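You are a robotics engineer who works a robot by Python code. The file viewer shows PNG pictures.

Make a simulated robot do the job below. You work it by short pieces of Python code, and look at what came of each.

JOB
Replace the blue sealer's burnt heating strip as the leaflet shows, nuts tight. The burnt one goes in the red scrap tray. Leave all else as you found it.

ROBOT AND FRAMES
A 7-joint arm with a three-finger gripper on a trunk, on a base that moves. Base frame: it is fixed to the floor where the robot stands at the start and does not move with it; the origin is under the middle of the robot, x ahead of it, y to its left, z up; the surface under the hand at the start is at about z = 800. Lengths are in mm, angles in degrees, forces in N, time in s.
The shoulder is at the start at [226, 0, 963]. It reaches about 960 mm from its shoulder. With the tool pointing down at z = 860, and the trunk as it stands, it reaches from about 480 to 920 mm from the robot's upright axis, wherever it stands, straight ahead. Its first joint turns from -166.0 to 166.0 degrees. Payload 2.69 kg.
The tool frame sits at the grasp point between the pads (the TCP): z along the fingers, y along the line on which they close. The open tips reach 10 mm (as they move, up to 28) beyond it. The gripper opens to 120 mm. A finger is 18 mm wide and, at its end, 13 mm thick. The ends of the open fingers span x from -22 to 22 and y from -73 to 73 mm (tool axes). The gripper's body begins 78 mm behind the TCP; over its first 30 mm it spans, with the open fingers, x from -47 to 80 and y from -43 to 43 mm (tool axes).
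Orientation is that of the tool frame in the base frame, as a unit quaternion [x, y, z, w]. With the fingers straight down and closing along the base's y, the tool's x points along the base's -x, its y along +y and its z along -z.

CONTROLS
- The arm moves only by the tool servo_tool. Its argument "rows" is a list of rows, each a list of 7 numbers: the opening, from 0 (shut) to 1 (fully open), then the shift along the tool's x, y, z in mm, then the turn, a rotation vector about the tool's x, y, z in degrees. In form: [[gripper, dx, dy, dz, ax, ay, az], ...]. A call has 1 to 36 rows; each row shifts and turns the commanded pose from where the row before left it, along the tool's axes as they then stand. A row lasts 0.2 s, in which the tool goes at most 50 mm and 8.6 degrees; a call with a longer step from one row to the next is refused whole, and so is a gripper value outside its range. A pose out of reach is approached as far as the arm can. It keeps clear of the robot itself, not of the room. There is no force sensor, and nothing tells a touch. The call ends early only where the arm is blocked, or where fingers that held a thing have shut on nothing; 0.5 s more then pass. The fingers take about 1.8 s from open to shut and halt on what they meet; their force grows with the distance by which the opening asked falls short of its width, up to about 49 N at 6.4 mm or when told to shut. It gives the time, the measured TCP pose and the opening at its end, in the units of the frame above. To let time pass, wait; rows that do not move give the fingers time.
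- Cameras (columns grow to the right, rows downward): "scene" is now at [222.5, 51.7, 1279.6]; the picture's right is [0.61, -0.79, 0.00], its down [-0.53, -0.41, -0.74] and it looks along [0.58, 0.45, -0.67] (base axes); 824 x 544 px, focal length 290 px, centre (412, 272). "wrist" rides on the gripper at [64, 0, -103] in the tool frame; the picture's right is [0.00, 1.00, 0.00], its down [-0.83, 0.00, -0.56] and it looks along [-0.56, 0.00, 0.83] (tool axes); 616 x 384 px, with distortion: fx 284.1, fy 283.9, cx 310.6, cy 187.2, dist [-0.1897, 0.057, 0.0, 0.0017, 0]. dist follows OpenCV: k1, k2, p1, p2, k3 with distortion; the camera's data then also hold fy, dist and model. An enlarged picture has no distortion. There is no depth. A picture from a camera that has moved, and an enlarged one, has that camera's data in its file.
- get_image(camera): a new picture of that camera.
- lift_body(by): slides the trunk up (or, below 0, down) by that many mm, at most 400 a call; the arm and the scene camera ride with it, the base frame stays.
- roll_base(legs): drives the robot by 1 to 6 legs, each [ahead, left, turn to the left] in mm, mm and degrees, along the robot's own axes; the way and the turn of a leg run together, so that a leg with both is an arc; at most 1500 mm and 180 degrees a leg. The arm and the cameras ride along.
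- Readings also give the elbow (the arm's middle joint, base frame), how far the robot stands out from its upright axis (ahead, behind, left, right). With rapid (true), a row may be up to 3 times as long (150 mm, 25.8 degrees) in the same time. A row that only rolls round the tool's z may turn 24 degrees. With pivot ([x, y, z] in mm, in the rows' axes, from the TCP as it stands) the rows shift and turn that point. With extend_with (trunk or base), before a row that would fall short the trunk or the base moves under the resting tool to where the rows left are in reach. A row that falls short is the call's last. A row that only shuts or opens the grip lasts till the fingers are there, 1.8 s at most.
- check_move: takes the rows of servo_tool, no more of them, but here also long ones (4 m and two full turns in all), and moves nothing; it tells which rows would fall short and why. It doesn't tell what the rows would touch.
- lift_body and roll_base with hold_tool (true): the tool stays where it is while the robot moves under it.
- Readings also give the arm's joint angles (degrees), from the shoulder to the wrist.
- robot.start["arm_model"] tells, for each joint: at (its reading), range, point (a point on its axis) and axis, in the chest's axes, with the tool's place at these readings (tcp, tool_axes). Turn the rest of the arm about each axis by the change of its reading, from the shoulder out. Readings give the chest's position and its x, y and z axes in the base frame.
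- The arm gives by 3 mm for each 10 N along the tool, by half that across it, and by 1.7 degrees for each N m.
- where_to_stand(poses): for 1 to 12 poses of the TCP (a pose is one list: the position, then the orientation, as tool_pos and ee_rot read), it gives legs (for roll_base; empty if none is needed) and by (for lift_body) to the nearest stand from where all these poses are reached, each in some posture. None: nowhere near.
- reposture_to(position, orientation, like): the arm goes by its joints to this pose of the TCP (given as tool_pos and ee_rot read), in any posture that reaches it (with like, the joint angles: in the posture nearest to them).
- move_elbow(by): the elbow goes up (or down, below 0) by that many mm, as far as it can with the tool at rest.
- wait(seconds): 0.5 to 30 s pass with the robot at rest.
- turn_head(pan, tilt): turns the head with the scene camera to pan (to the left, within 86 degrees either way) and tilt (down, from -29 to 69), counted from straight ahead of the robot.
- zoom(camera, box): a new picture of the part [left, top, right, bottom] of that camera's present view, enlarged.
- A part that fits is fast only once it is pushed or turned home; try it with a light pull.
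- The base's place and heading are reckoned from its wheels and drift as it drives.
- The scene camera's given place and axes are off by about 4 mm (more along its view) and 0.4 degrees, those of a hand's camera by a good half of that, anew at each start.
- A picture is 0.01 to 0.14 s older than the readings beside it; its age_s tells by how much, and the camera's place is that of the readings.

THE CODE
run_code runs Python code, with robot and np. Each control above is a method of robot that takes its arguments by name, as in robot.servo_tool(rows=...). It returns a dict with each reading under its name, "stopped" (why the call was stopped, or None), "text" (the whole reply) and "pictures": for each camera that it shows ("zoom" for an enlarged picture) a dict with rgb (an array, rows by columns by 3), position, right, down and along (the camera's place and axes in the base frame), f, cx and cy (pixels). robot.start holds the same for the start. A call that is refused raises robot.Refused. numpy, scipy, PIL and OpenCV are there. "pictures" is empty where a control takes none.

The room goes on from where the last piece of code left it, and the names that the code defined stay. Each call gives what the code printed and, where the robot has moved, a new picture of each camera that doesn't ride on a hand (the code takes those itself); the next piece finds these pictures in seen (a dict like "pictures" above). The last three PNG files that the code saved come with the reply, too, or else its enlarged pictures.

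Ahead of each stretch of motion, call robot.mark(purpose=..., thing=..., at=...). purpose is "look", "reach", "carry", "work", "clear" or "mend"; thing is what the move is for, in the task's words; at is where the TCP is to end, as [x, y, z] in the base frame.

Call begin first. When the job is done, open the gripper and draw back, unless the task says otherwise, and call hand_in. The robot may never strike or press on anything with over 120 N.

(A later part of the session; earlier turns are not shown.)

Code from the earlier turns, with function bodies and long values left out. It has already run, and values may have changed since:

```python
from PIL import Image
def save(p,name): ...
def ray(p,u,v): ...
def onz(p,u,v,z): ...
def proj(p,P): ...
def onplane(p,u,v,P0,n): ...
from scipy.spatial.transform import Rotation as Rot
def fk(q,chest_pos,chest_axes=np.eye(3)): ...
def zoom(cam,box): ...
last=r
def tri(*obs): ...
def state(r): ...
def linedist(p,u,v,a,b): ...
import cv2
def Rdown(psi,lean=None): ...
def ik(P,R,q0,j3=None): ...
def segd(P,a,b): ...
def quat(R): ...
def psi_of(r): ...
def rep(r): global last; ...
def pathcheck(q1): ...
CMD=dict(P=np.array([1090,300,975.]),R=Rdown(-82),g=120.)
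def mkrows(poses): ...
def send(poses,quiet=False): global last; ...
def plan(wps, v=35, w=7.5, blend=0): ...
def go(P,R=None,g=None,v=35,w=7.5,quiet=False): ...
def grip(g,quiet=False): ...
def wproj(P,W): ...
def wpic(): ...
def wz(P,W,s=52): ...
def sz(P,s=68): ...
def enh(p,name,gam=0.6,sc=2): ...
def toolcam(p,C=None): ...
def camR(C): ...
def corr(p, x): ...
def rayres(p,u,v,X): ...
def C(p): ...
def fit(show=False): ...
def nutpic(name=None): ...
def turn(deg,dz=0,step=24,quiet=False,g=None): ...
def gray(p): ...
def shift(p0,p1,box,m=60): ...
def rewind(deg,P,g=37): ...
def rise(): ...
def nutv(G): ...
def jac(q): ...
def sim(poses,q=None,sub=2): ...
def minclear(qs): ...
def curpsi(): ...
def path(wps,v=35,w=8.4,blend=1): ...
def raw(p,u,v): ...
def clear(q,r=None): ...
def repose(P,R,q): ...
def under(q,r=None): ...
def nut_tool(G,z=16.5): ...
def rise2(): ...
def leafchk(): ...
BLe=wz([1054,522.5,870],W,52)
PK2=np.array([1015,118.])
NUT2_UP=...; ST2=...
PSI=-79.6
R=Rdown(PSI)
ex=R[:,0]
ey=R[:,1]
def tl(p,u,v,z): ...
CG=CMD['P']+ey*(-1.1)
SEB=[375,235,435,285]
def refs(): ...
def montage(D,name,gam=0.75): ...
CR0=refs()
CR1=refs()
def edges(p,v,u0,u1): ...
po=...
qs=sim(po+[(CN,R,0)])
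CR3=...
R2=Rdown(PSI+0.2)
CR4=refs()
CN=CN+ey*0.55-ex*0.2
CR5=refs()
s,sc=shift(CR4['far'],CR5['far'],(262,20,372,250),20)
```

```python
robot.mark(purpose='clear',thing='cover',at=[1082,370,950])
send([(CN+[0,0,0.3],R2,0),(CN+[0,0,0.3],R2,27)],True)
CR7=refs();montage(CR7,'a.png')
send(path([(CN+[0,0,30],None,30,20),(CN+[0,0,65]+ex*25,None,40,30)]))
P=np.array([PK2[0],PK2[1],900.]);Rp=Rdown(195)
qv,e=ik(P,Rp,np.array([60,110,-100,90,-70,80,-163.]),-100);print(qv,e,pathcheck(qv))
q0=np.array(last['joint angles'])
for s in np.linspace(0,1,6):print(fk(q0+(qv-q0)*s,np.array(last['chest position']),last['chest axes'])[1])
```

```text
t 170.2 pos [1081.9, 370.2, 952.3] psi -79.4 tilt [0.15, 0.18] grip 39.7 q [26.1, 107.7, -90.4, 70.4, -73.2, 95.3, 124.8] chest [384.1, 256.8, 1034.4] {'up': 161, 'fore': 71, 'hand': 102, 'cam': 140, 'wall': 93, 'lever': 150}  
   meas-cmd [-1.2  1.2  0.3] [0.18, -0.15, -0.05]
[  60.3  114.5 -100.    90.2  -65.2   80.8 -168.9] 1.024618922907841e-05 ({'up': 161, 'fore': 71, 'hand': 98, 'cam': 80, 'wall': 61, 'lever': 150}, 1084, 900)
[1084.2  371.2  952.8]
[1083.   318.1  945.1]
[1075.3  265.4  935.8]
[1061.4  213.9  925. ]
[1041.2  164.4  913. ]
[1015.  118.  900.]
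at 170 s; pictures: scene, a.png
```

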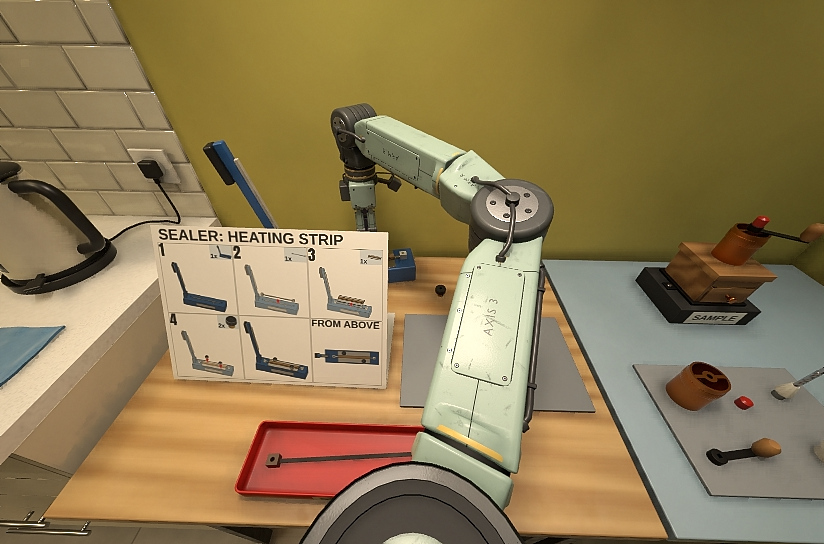

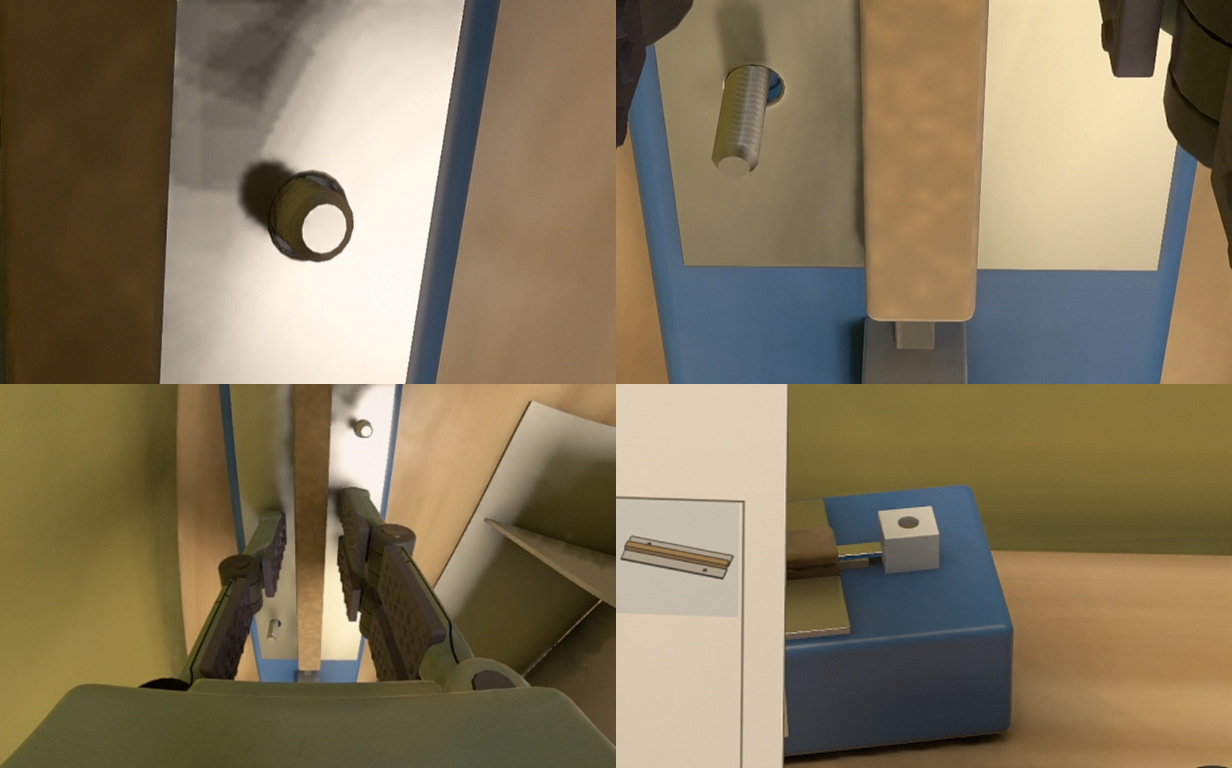

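```python
P=np.array([PK2[0],PK2[1],890.]);Rp=Rdown(186)
qv,e=ik(P,Rp,np.array([60,110,-100,90,-70,80,-160.]),-100);print(qv,e,pathcheck(qv))
robot.mark(purpose='reach',thing='far nut',at=[1015,118,843])
repose(P,Rp,qv)
W=wpic();Z=wz([1015,118,826],W,52);save(Z,'b.png')
send(path([([PK2[0]-0.5,PK2[1],855],None,38,20),([PK2[0]-0.5,PK2[1],843],None,37,10)]))
G=nutpic('a.png');print(nutv(G),nut_tool(G),G['position'])
```

```text
[  60.3  113.2 -100.    90.7  -66.6   80.6 -159.3] 4.741284546920209e-06 ({'up': 161, 'fore': 71, 'hand': 99, 'cam': 84, 'wall': 61, 'lever': 150}, 1085, 890)
t 176.1 pos [1015.3, 118.3, 889.9] psi -173.9 tilt [0.11, 0.01] grip 39.7 q [60.5, 111.9, -98.5, 90.6, -68.0, 81.7, -158.9] chest [382.7, 257.0, 1032.1] {'up': 303, 'fore': 167, 'hand': 150, 'cam': 166, 'wall': 162, 'lever': 392}  
t 177.3 pos [1015.4, 118.6, 843.6] psi -174.0 tilt [0.11, 0.12] grip 36.3 q [60.4, 106.0, -99.2, 92.0, -74.1, 80.4, -156.7] chest [383.7, 257.1, 1034.8] {'up': 298, 'fore': 158, 'hand': 150, 'cam': 172, 'wall': 161, 'lever': 390}  
   meas-cmd [0.9 0.6 0.6] [0.12, -0.11, -0.04]
(np.float64(313.5), np.float64(213.3)) [ 0.6  0.7 16.5] [949.7 110.7 946.9]
at 177 s; pictures: scene, b.png, a.png
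```

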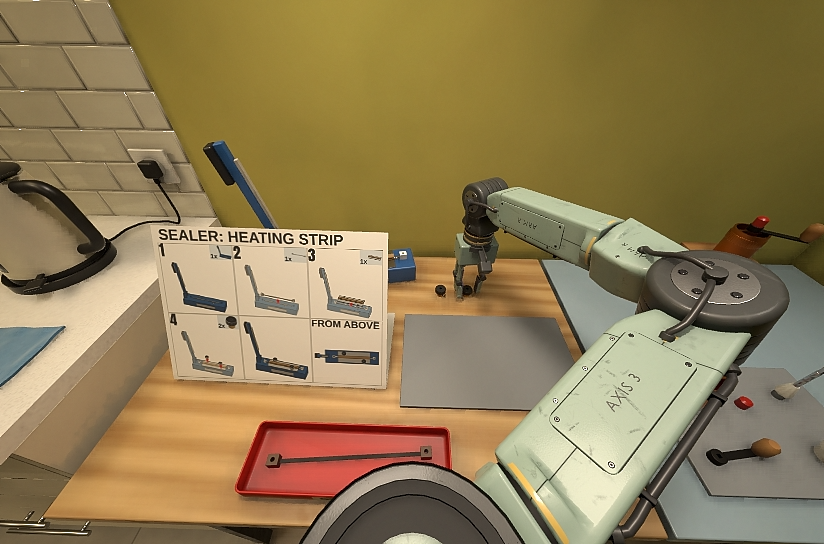

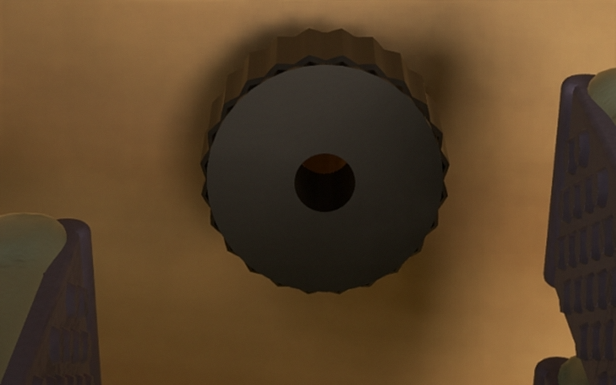

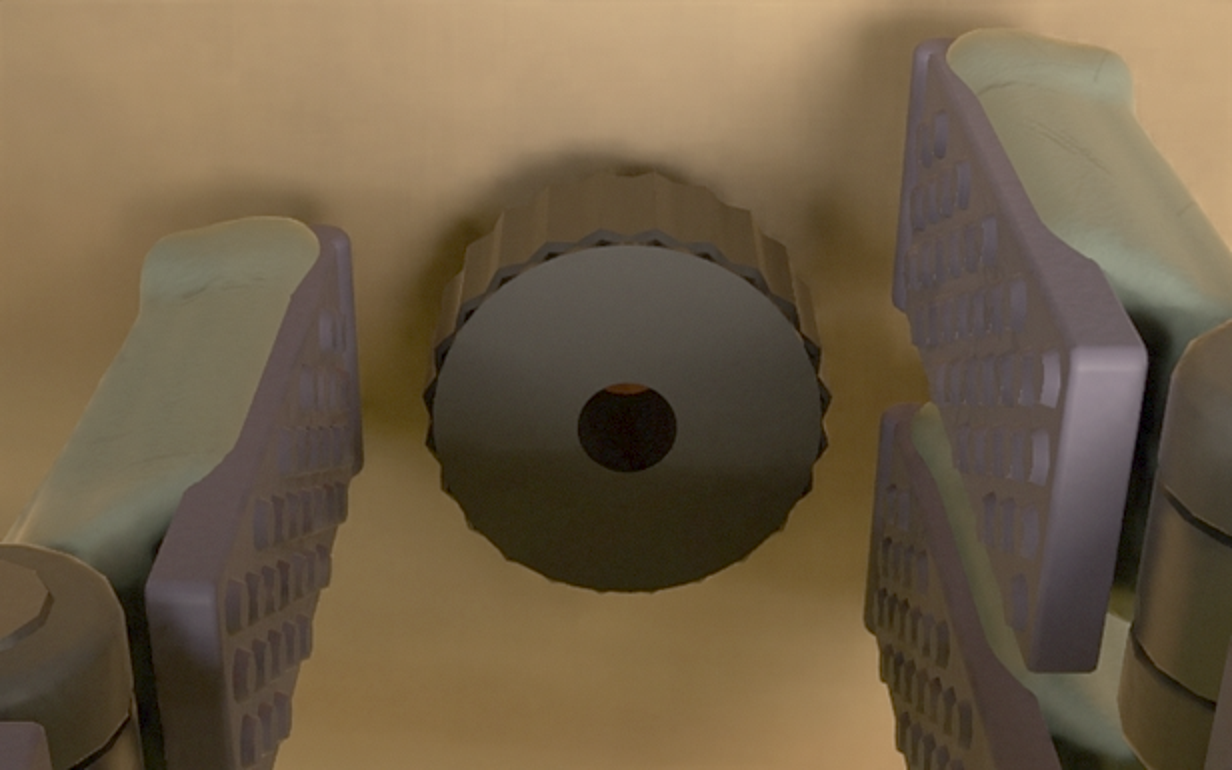

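```python
Pq=CMD['P']+[0,0,-0.8]
send([(Pq,Rp,32),(Pq,Rp,17)],True)
robot.mark(purpose='carry',thing='far nut',at=[1088,466.5,905])
U=NUT2_UP['P'].copy();U[:2]=[1088.2,466.6]
po=path([(CMD['P']+[0,0,45],None,None,22),([1060,200,942],None,None,35),(U+[0,-25,5],None,None,45),(U,None,None,15)])
qs=sim(po+[(np.r_[U[:2],904],Rp,0)]);print(len(po),qs[-1],minclear(qs[:-1]),clear(qs[-1]),under(qs[-1]))
G=nutpic();print(nutv(G))
if min(minclear(qs[:-1]).values())>22:
    send(po);SB=[262,88,366,153];Z2=zoom('wrist',SB);enh(Z2,'a.png');G=nutpic('b.png');print(nutv(G),Z2['position'],ST2['position'])
```

```text
15 [  13.1  107.6 -100.8   64.   -69.5   88.4 -136.8] {'up': 105, 'fore': 56, 'hand': 92, 'cam': 55, 'wall': 89, 'lever': 59} {'up': 96, 'fore': 32, 'hand': 104, 'cam': 67, 'wall': 89, 'lever': 55} 37
(np.float64(312.0), np.float64(218.3))
t 182.4 pos [1088.3, 467.4, 941.2] psi -174.0 tilt [0.11, 0.01] grip 25.5 q [12.5, 108.3, -96.2, 61.4, -71.2, 93.3, -137.2] chest [383.6, 257.1, 1034.4] {'up': 99, 'fore': 50, 'hand': 104, 'cam': 64, 'wall': 88, 'lever': 58}  
   meas-cmd [ 0.1  0.8 -0.8] [0.01, -0.11, -0.04]
(np.float64(312.0), np.float64(218.3)) [1023.3  460.6 1045.6] [1023.1  458.1 1045.3]
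at 182 s; pictures: scene, a.png, b.png
```

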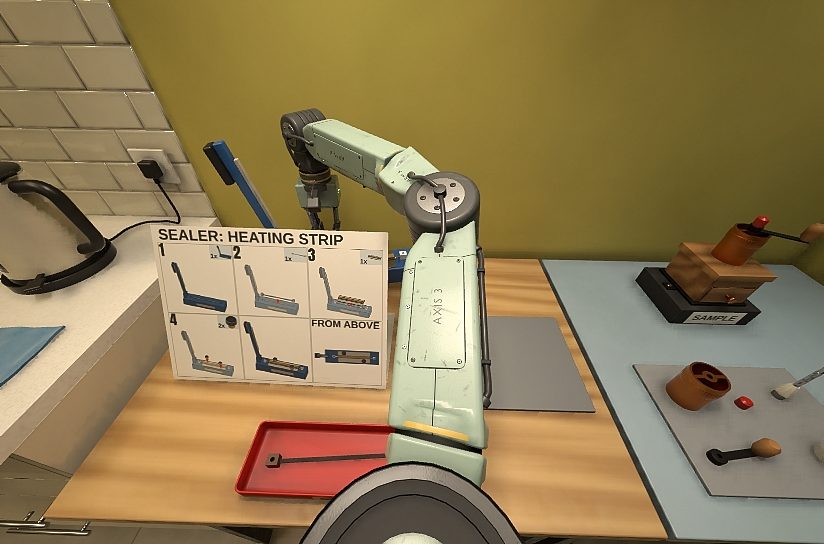

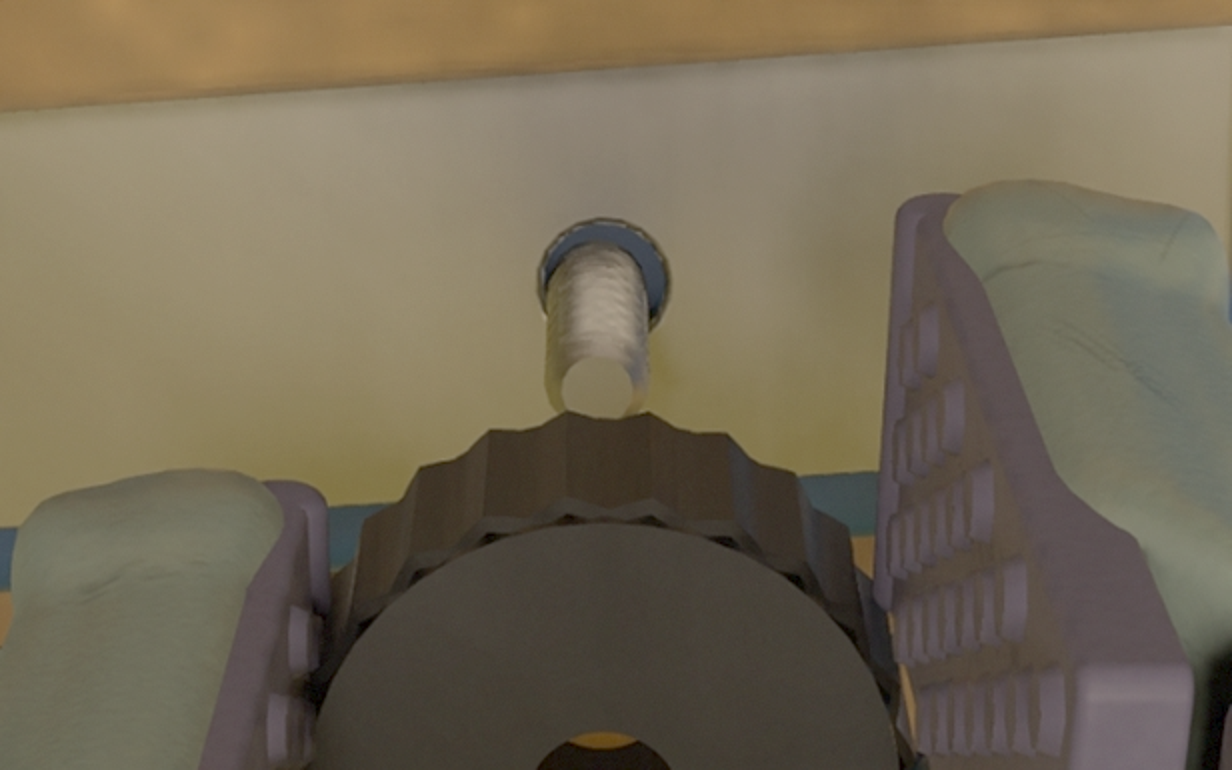

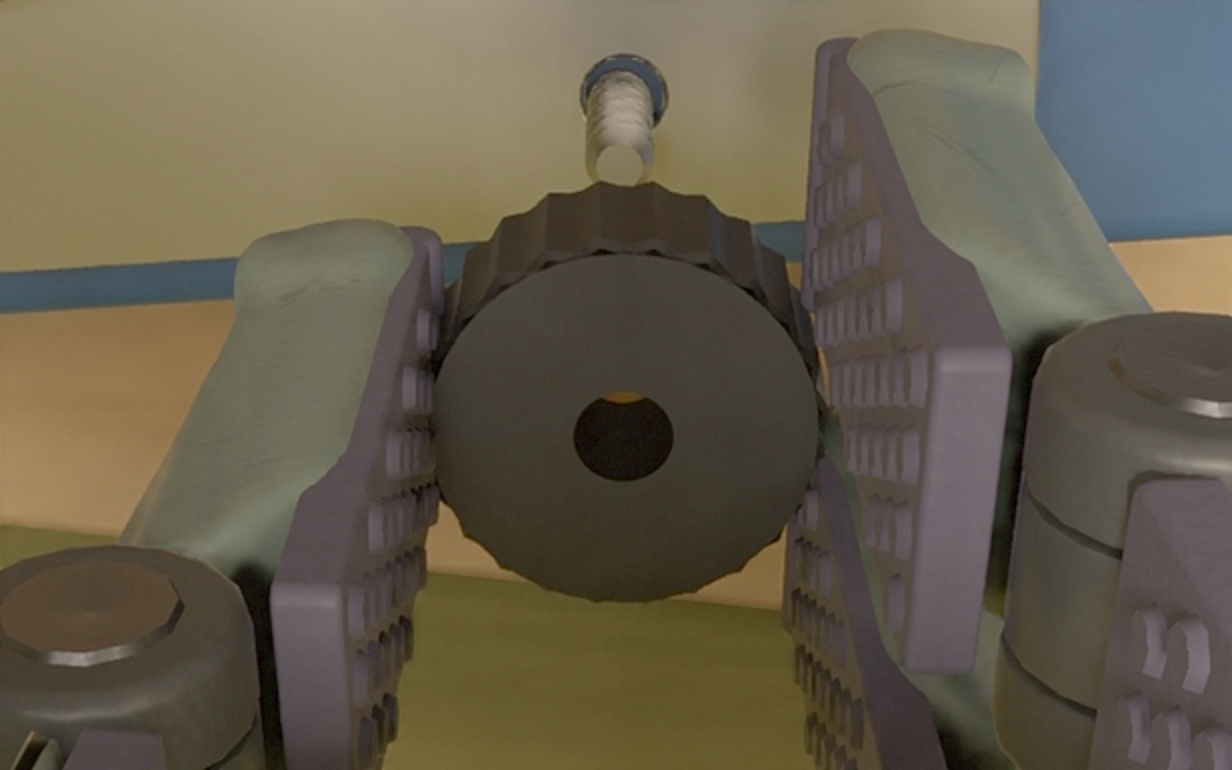

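```python
with np.printoptions(precision=2):
    s_now=tl(Z2,598/2,390/2,69.5);s_ref=tl(ST2,314,201,69.3);print(s_now,s_ref,'nut',nut_tool(G,16.5))
    print('pin ref (nut on stud)',tl(BLe,293,212,908-867.5))
    W=wpic();PB=[375,70,479,135];PN=zoom('wrist',[365,45,469,110]);save(PN,'b.png')
dd=s_now-nut_tool(G,16.5);print(dd)
U2=CMD['P']+Rp@np.array([dd[0],dd[1],0]);U2[2]=917.5
go(U2,v=10)
PN2=zoom('wrist',[375,60,479,125]);save(PN2,'a.png');print(PN2['position'])
```

```text
[-1.69  0.3  69.5 ] [-1.82  0.91 69.3 ] nut [-0.1   0.53 16.5 ]
pin ref (nut on stud) [26.19 60.85 40.5 ]
[-1.6 -0.2 53. ]
t 183.5 pos [1089.8, 466.1, 916.7] psi -174.0 tilt [0.11, 0.01] grip 25.5 q [12.8, 106.5, -97.0, 62.4, -72.3, 91.4, -136.8] chest [383.6, 257.1, 1034.5] {'up': 92, 'fore': 34, 'hand': 106, 'cam': 67, 'wall': 86, 'lever': 56}  
   meas-cmd [-0.  -0.4 -0.8] [0.01, -0.11, -0.04]
[1026.3  459.9 1021. ]
at 183 s; pictures: scene, b.png, a.png
```

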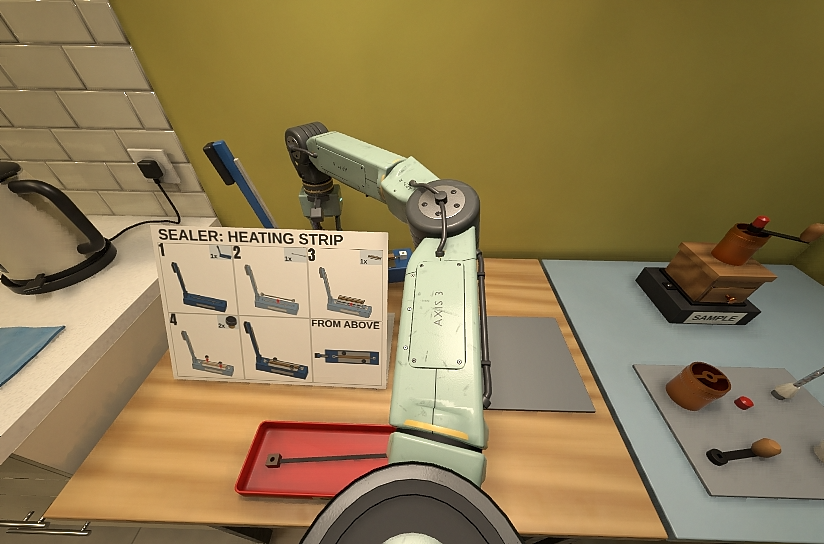

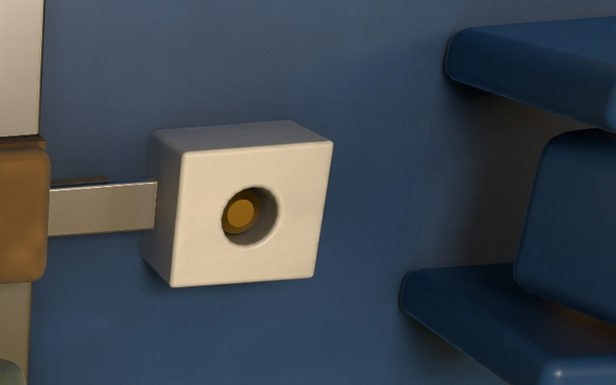

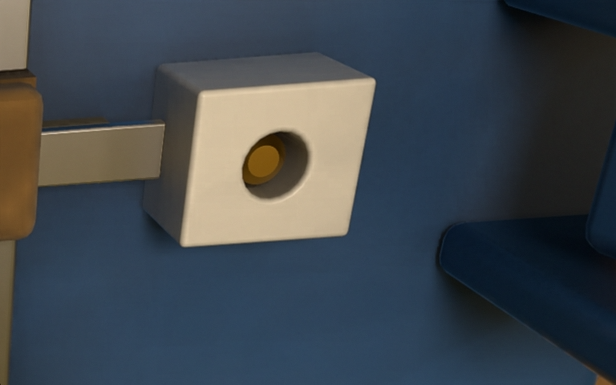

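```python
with np.printoptions(precision=2):
    p_up=tl(PN,241.5,214,74);p_now=tl(PN2,263.5,161,49.5);print(p_up,p_now,'stud now',p_now+(s_now-p_up),'vs nut-on-stud ref',p_now-tl(BLe,293,212,40.5))
```

```text
[26.01 60.56 74.  ] [28.59 60.86 49.5 ] stud now [ 0.89  0.61 45.  ] vs nut-on-stud ref [2.4  0.02 9.  ]
at 183 s; pictures: none, as the robot has not moved
```

```python
U2=U2+Rp@np.array([1.4,0,0]);print(U2)
send([(np.r_[U2[:2],z],Rp,17) for z in (917,915,913,911)])
PN3=zoom('wrist',[375,60,479,125]);s,sc=shift(PN2,PN3,(235,125,320,205));print(s,sc,PN3['position'])
with np.printoptions(precision=2):
    for z in (43,45,47): print(tl(PN3,263.5+s[0],161+s[1],z))
G=nutpic('a.png');print(nutv(G))
```

```text
[1088.4  466.4  917.5]
t 184.7 pos [1088.1, 467.2, 910.4] psi -174.0 tilt [-0.01, 0.11] grip 25.5 q [13.1, 106.1, -97.1, 63.3, -72.5, 90.9, -136.3] chest [383.8, 257.1, 1034.4] {'up': 92, 'fore': 30, 'hand': 104, 'cam': 66, 'wall': 88, 'lever': 55}  
   meas-cmd [-0.3  0.8 -0.6] [0.11, 0.01, -0.04]
[13.9 34.3] 0.99 [1022.3  459.3 1014.2]
[26.69 60.56 43.  ]
[26.19 61.37 45.  ]
[25.68 62.18 47.  ]
(np.float64(312.0), np.float64(218.3))
at 185 s; pictures: scene, a.png
```

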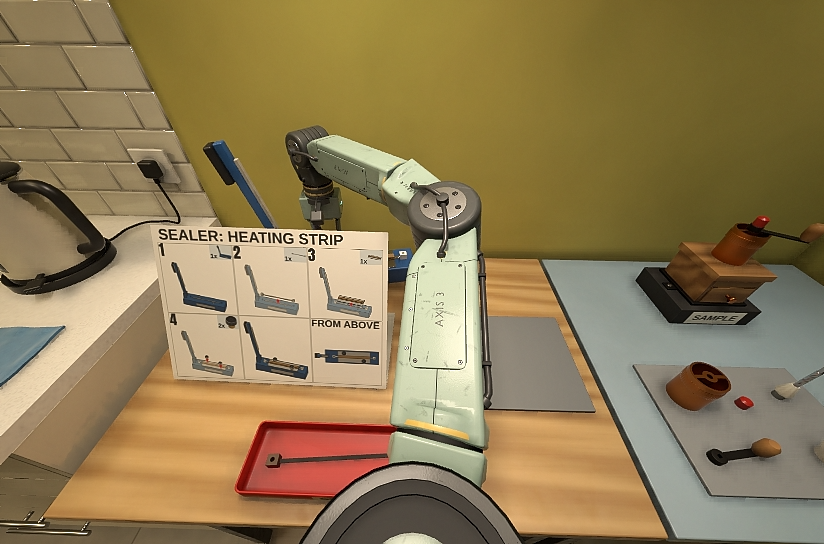

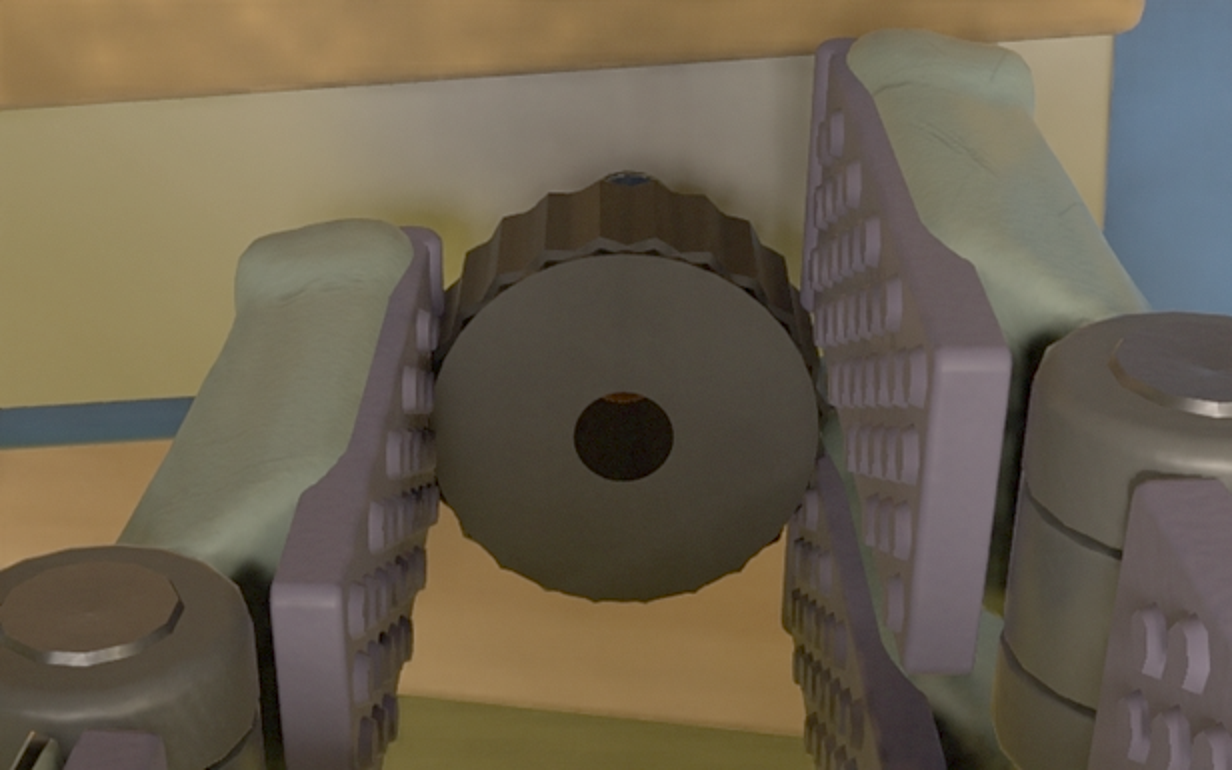

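```python
robot.mark(purpose='work',thing='far nut (screw tight)',at=[1088.4,466.6,899.5])
N2s=np.array([1088.4,466.7,0])
go(N2s+[0,0,901.5],v=3.5);print(wpic()['position'])
turn(-310,dz=-1.0)
G=nutpic('a.png');print(nutv(G),G['position']);T1=G
```

```text
t 185.5 pos [1088.0, 466.5, 904.2] psi -173.9 tilt [0.0, 0.0] grip 25.5 q [13.2, 105.6, -97.4, 63.7, -72.9, 90.3, -136.2] chest [383.2, 257.0, 1034.7] {'up': 91, 'fore': 26, 'hand': 104, 'cam': 67, 'wall': 88, 'lever': 54}  
   meas-cmd [-0.4 -0.2  2.7] [0.0, 0.0, 0.07]
[1023.   459.9 1007. ]
t 188.6 pos [1089.4, 466.7, 903.4] psi -123.9 tilt [0.15, -0.05] grip 25.5 q [10.3, 114.7, -114.0, 63.4, -57.2, 81.7, 169.6] chest [383.2, 256.8, 1034.7] {'up': 116, 'fore': 52, 'hand': 105, 'cam': 97, 'wall': 87, 'lever': 55}  
   meas-cmd [1.  0.  2.9] [-0.05, -0.15, 0.05]
(np.float64(313.5), np.float64(213.3)) [1052.7  412.4 1006.2]
at 189 s; pictures: scene, a.png
```

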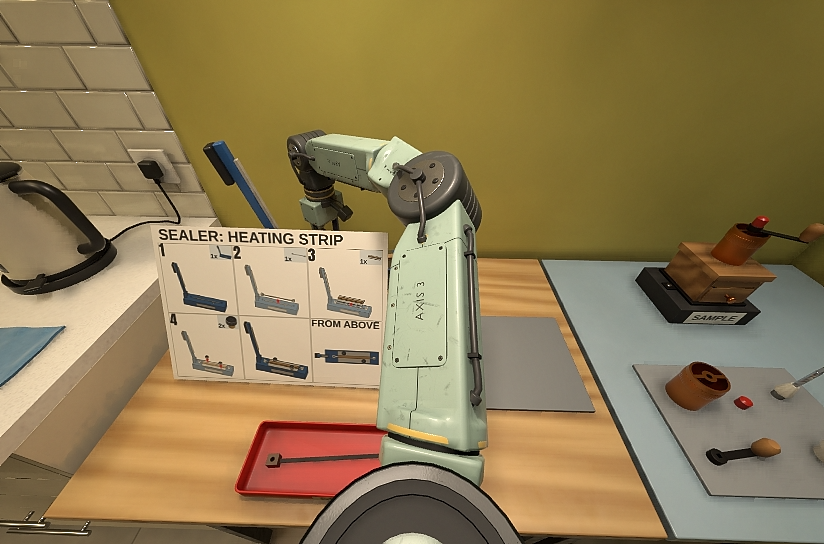

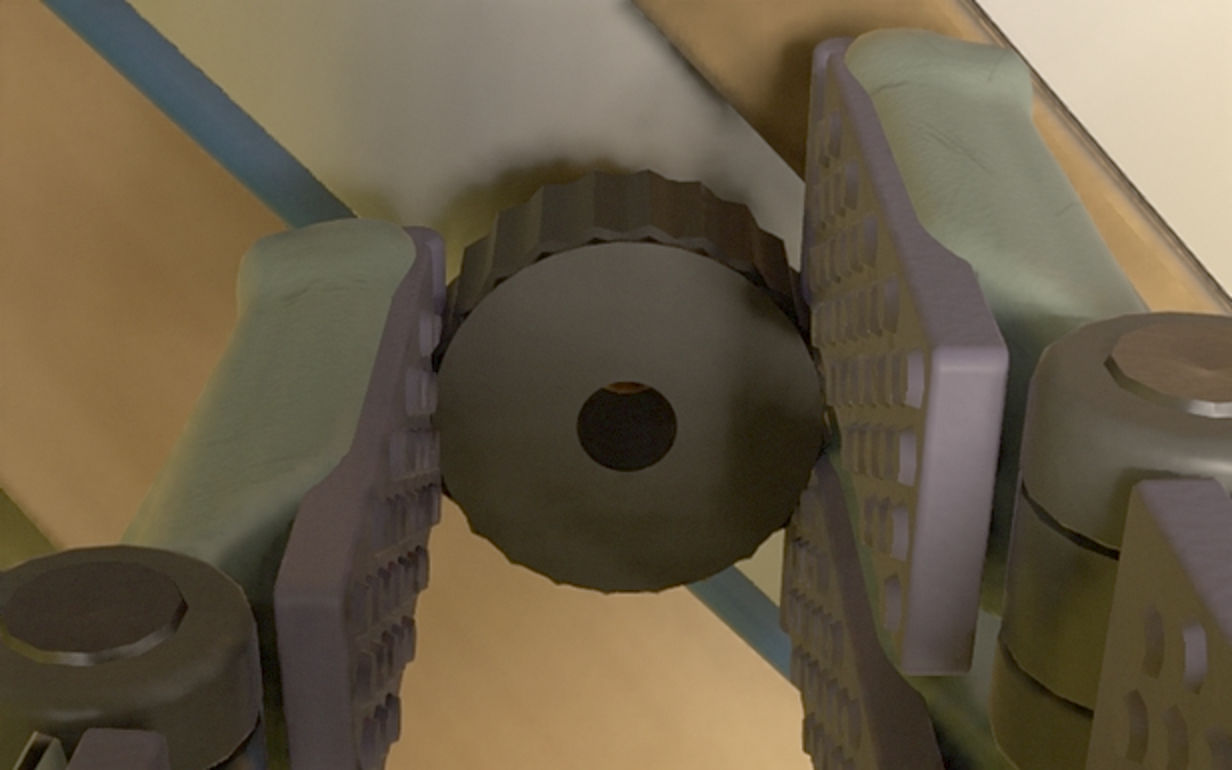

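```python
tot2=310
for k in (1,2,3):
    z=903.7-0.87*k
    rewind(304,N2s+[0,0,z]);u=under(np.array(last['joint angles']));lc=leafchk();print(u)
    if lc>3 or u<13:break
    grip(17,True);Ga=nutpic();turn(-304,dz=-1.4);tot2+=304
    G=nutpic('abc'[k-1]+'.png');print(tot2,nutv(Ga),nutv(G),G['position'])
```

```text
t 192.3 pos [1088.6, 466.6, 902.4] psi 179.9 tilt [0.0, 0.0] grip 36.7 q [13.4, 100.9, -90.2, 63.5, -80.0, 94.6, -129.1] chest [383.6, 257.1, 1034.7] {'up': 78, 'fore': 9, 'hand': 105, 'cam': 68, 'wall': 88, 'lever': 54}  
   meas-cmd [ 0.2 -0.1 -0.4] [0.0, 0.0, -0.11]
leaflet [ 0.2 -0.2] counter [0.1 0.2]
19
t 196.5 pos [1089.3, 466.5, 901.3] psi -124.5 tilt [0.26, -0.25] grip 25.2 q [10.4, 114.4, -113.6, 63.5, -57.9, 81.9, 170.4] chest [383.3, 255.4, 1033.9] {'up': 115, 'fore': 50, 'hand': 105, 'cam': 97, 'wall': 87, 'lever': 56}  
   meas-cmd [ 0.9 -0.2 -0.1] [-0.25, -0.26, -0.46]
614 (np.float64(313.0), np.float64(217.3)) (np.float64(313.0), np.float64(215.3)) [1052.7  412.5 1004.7]
t 200.0 pos [1087.5, 467.6, 901.2] psi 180.0 tilt [0.0, 0.11] grip 36.9 q [13.5, 100.8, -90.0, 63.7, -80.2, 94.7, -129.1] chest [383.2, 255.5, 1033.9] {'up': 80, 'fore': 8, 'hand': 104, 'cam': 67, 'wall': 89, 'lever': 55}  
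   meas-cmd [-0.9  0.9 -0.8] [0.11, 0.0, -0.0]
leaflet [-0.6 -1.8] counter [-0.3 -0.9]
18
t 204.3 pos [1088.8, 466.1, 900.3] psi -124.1 tilt [-0.05, -0.15] grip 25.4 q [10.7, 113.4, -112.2, 63.4, -59.1, 82.5, 170.3] chest [383.8, 255.6, 1034.5] {'up': 111, 'fore': 47, 'hand': 106, 'cam': 98, 'wall': 87, 'lever': 56}  
   meas-cmd [ 0.4 -0.6 -0.3] [-0.16, 0.05, -0.05]
918 (np.float64(312.0), np.float64(218.3)) (np.float64(312.0), np.float64(217.3)) [1052.1  413.  1004.6]
t 207.9 pos [1087.8, 466.2, 901.7] psi -179.9 tilt [-0.23, 0.11] grip 36.8 q [13.4, 100.5, -89.8, 63.5, -80.5, 94.9, -129.2] chest [383.9, 255.8, 1034.5] {'up': 78, 'fore': 7, 'hand': 105, 'cam': 69, 'wall': 88, 'lever': 55}  
   meas-cmd [-0.6 -0.5  0.6] [0.11, 0.23, 0.11]
leaflet [0.9 0.2] counter [0.6 0.3]
18
t 212.2 pos [1088.4, 466.6, 900.3] psi -124.2 tilt [0.26, 0.01] grip 25.1 q [11.3, 113.3, -111.6, 64.2, -59.7, 82.2, 171.1] chest [384.0, 255.7, 1034.6] {'up': 113, 'fore': 46, 'hand': 105, 'cam': 97, 'wall': 87, 'lever': 56}  
   meas-cmd [ 0.  -0.1  0.6] [0.01, -0.26, -0.21]
1222 (np.float64(312.0), np.float64(217.3)) (np.float64(312.0), np.float64(217.3)) [1050.8  411.8 1002.7]
at 212 s; pictures: scene, a.png, b.png, c.png
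```

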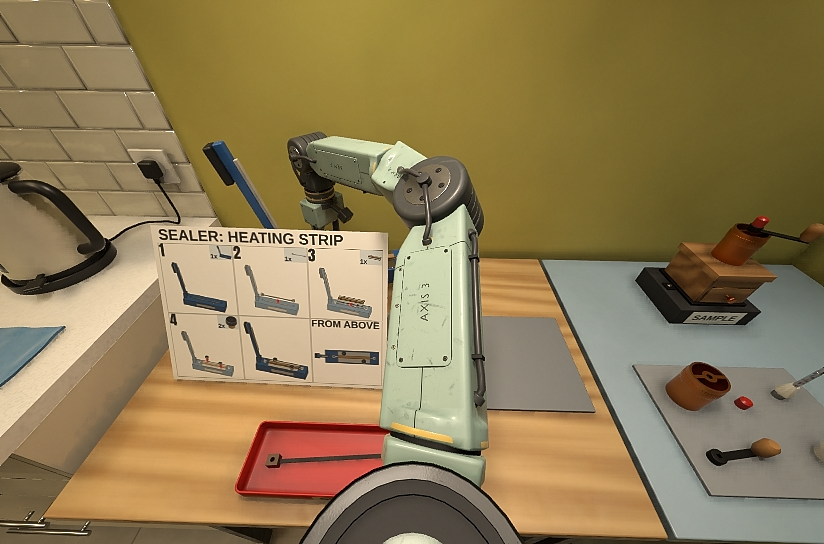

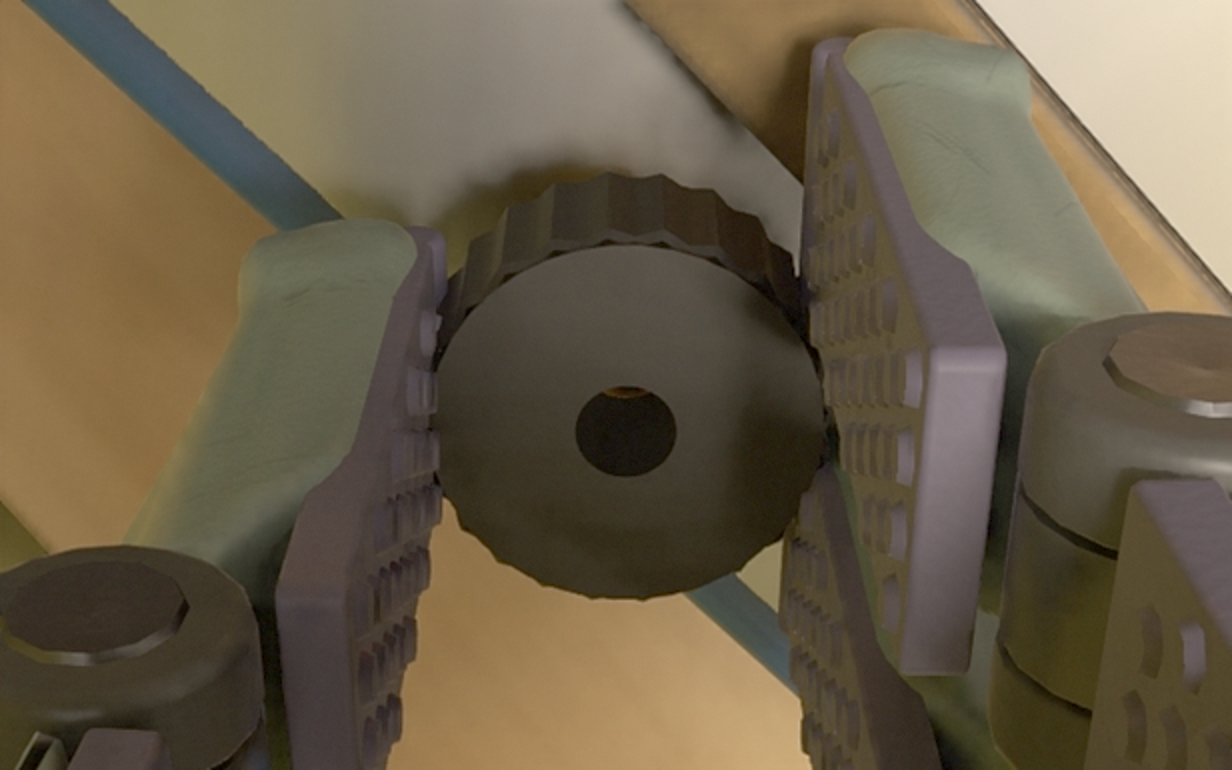

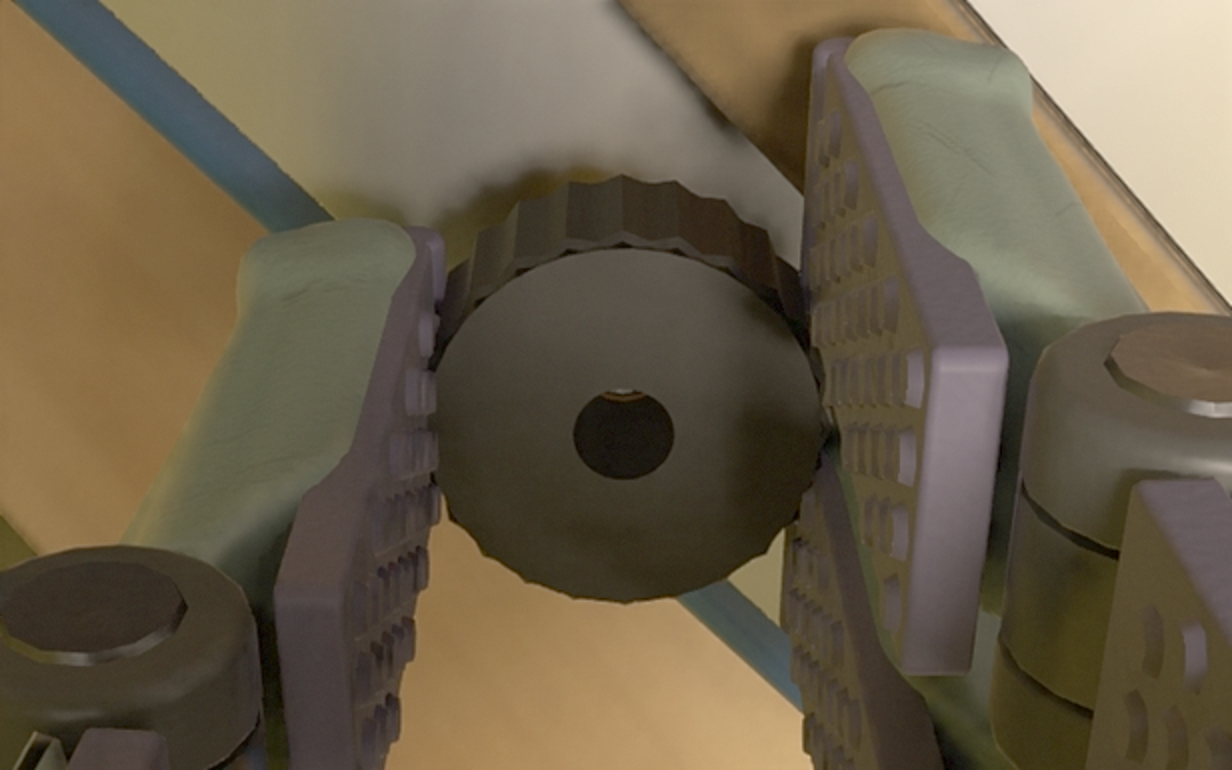

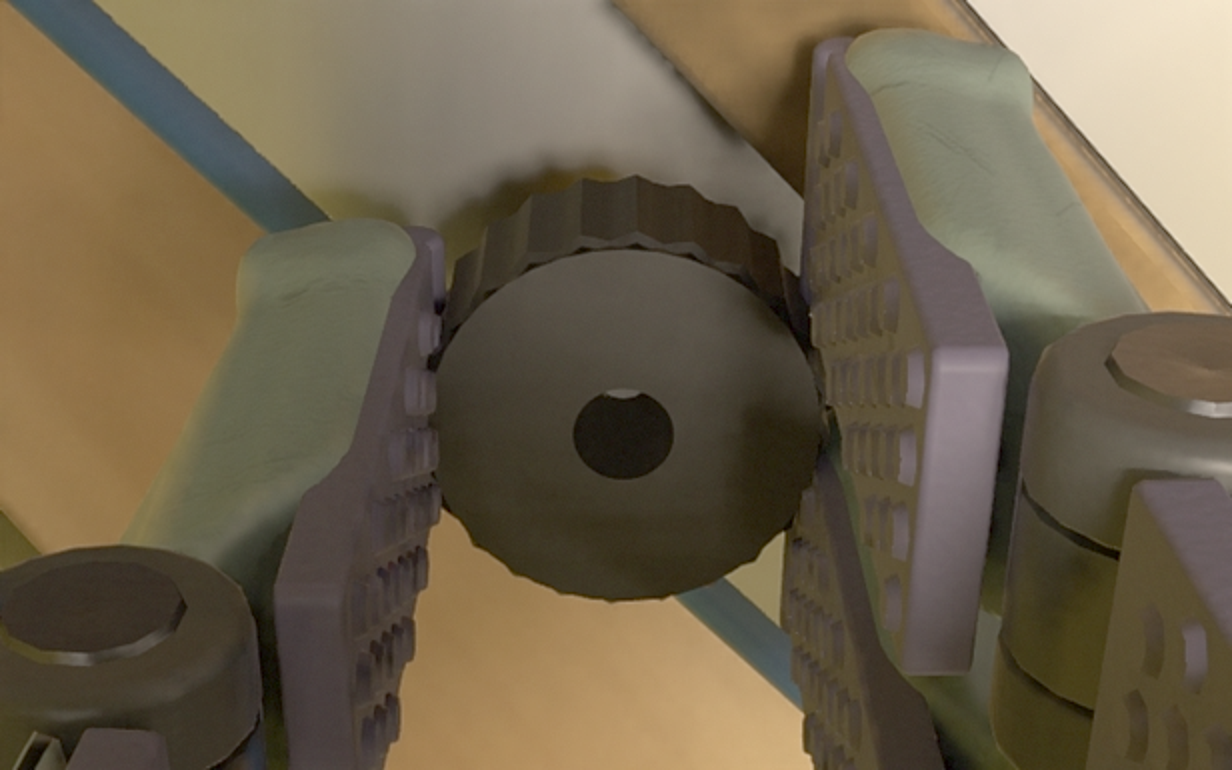

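```python
def lag(): return float(np.degrees(Rot.from_matrix(Rot.from_quat(last['ee_rot']).as_matrix()@CMD['R'].T).as_rotvec())[2])
def strip_(Gs,name):
    ims=[(255*(G['rgb'][70:260,210:415]/255.)**0.55).astype(np.uint8) for G in Gs[-6:]]
    while len(ims)<6: ims.append(ims[0]*0)
    Image.fromarray(cv2.resize(np.vstack([np.hstack(ims[:3]),np.hstack(ims[3:])]),None,fx=2,fy=2,interpolation=cv2.INTER_CUBIC)).save(name)
rewind(304,N2s+[0,0,900.3]);print(under(np.array(last['joint angles'])));leafchk()
grip(0,True);Gs=[nutpic()]
turn(-190,dz=-0.8);tot2+=190;Gs.append(nutpic());print(tot2,lag())
for i in range(4):
    if lag()>0.9:break
    turn(-12,quiet=True);tot2+=12;Gs.append(nutpic());print(tot2,'lag',round(lag(),2),shift(Gs[-2],Gs[-1],(275,96,350,130),12),last['grip_width'])
strip_(Gs,'a.png');save(wpic(),'b.png')
```

```text
t 215.8 pos [1087.9, 466.1, 900.2] psi 179.9 tilt [0.11, 0.23] grip 37.3 q [13.8, 100.3, -89.6, 64.0, -80.7, 94.7, -128.9] chest [383.9, 255.7, 1034.6] {'up': 80, 'fore': 6, 'hand': 105, 'cam': 69, 'wall': 88, 'lever': 56}  
   meas-cmd [-0.5 -0.6 -0.1] [0.23, -0.11, -0.11]
17
leaflet [1.  0.7] counter [0.7 0.7]
t 218.8 pos [1090.5, 467.8, 899.9] psi -10.4 tilt [0.69, 0.05] grip 25.3 q [12.9, 107.7, -101.5, 64.0, -69.7, 87.4, 59.7] chest [383.2, 258.3, 1033.8] {'up': 95, 'fore': 30, 'hand': 104, 'cam': 193, 'wall': 52, 'lever': 53}  
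   meas-cmd [2.1 1.1 0.4] [0.05, -0.69, -0.44]
1412 -0.44071784336117426
1424 lag -0.37 (array([-0.1, -0.4], dtype=float32), 0.67) 25.3
1436 lag -0.33 (array([ 2.2, -4.8], dtype=float32), 0.48) 25.3
1448 lag -0.16 (array([ 0.2, -0. ], dtype=float32), 0.87) 25.3
1460 lag 0.1 (array([-2.7, -2.6], dtype=float32), 0.89) 25.3
at 221 s; pictures: scene, a.png, b.png
```

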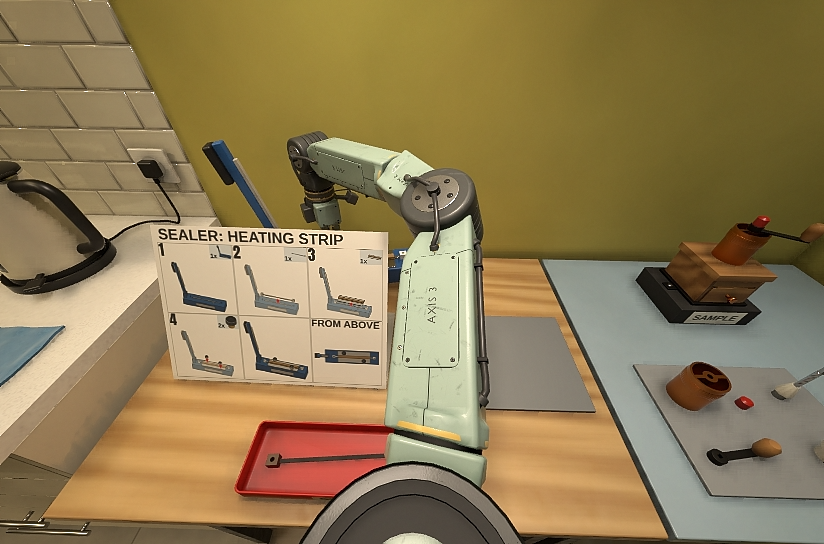

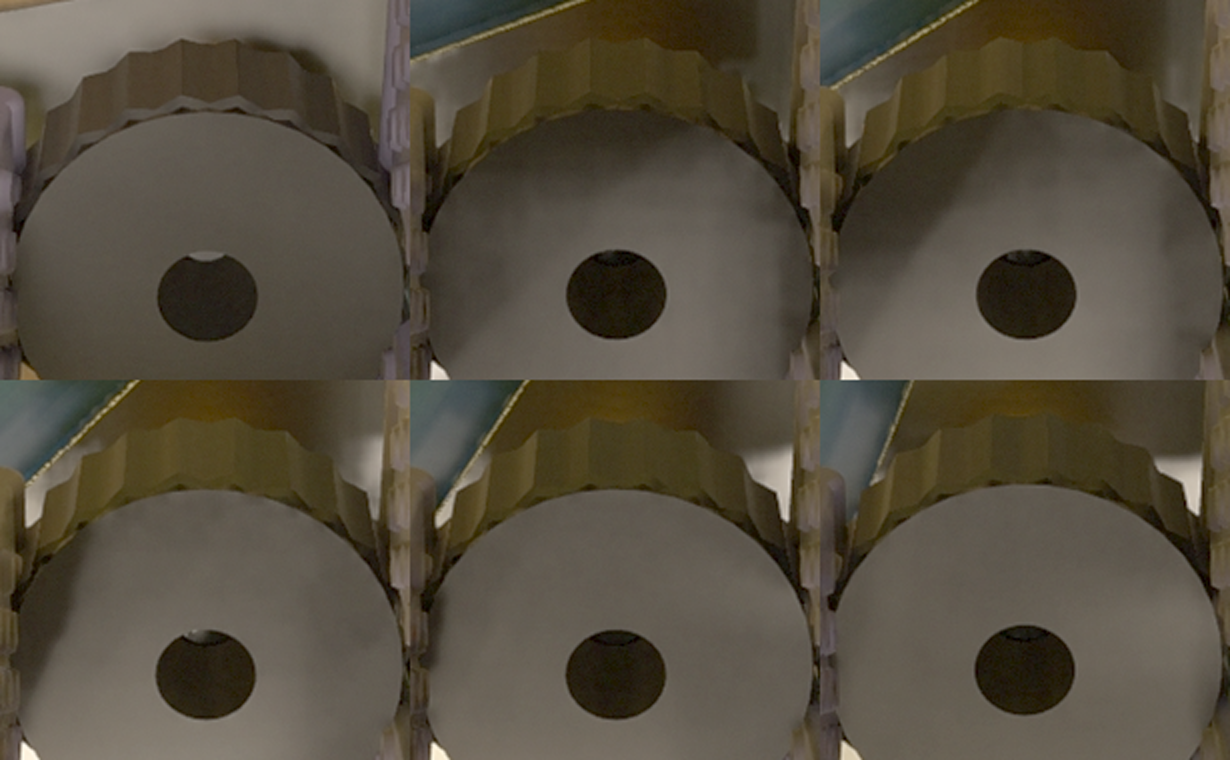

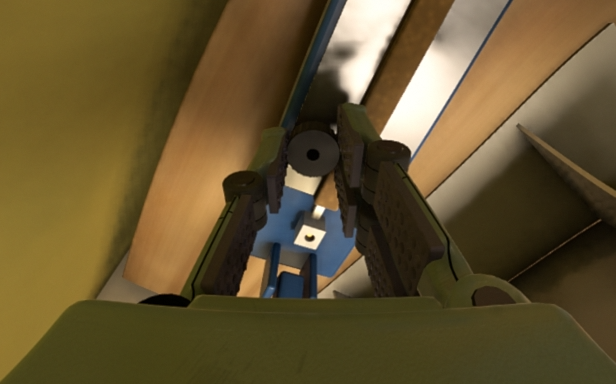

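```python
SEa=zoom('scene',SEB)
def sealchk():
    Z=zoom('scene',[190,130,290,196]);s=shift(LEV0,Z,(110,60,420,400));return s[0]
LEV0=zoom('scene',[190,130,290,196])
for i in range(2):
    turn(-10,quiet=True);tot2+=10;Gs.append(nutpic());s=sealchk();print(tot2,'lag',round(lag(),2),shift(Gs[-2],Gs[-1],(275,96,350,130),12),last['grip_width'],s,last['tool_pos'])
    if lag()>0.9 or np.abs(s).max()>4:break
strip_(Gs,'a.png');save(zoom('scene',SEB),'b.png')
```

```text
1470 lag 0.33 (array([-1.2, -3.2], dtype=float32), 0.94) 25.3 [0.2 0.1] [1089.9, 467.2, 899.6]
1480 lag 0.18 (array([-1.8, -2.3], dtype=float32), 0.92) 24.3 [0.4 0.6] [1089.3, 468.7, 899.3]
at 222 s; pictures: scene, a.png, b.png
```

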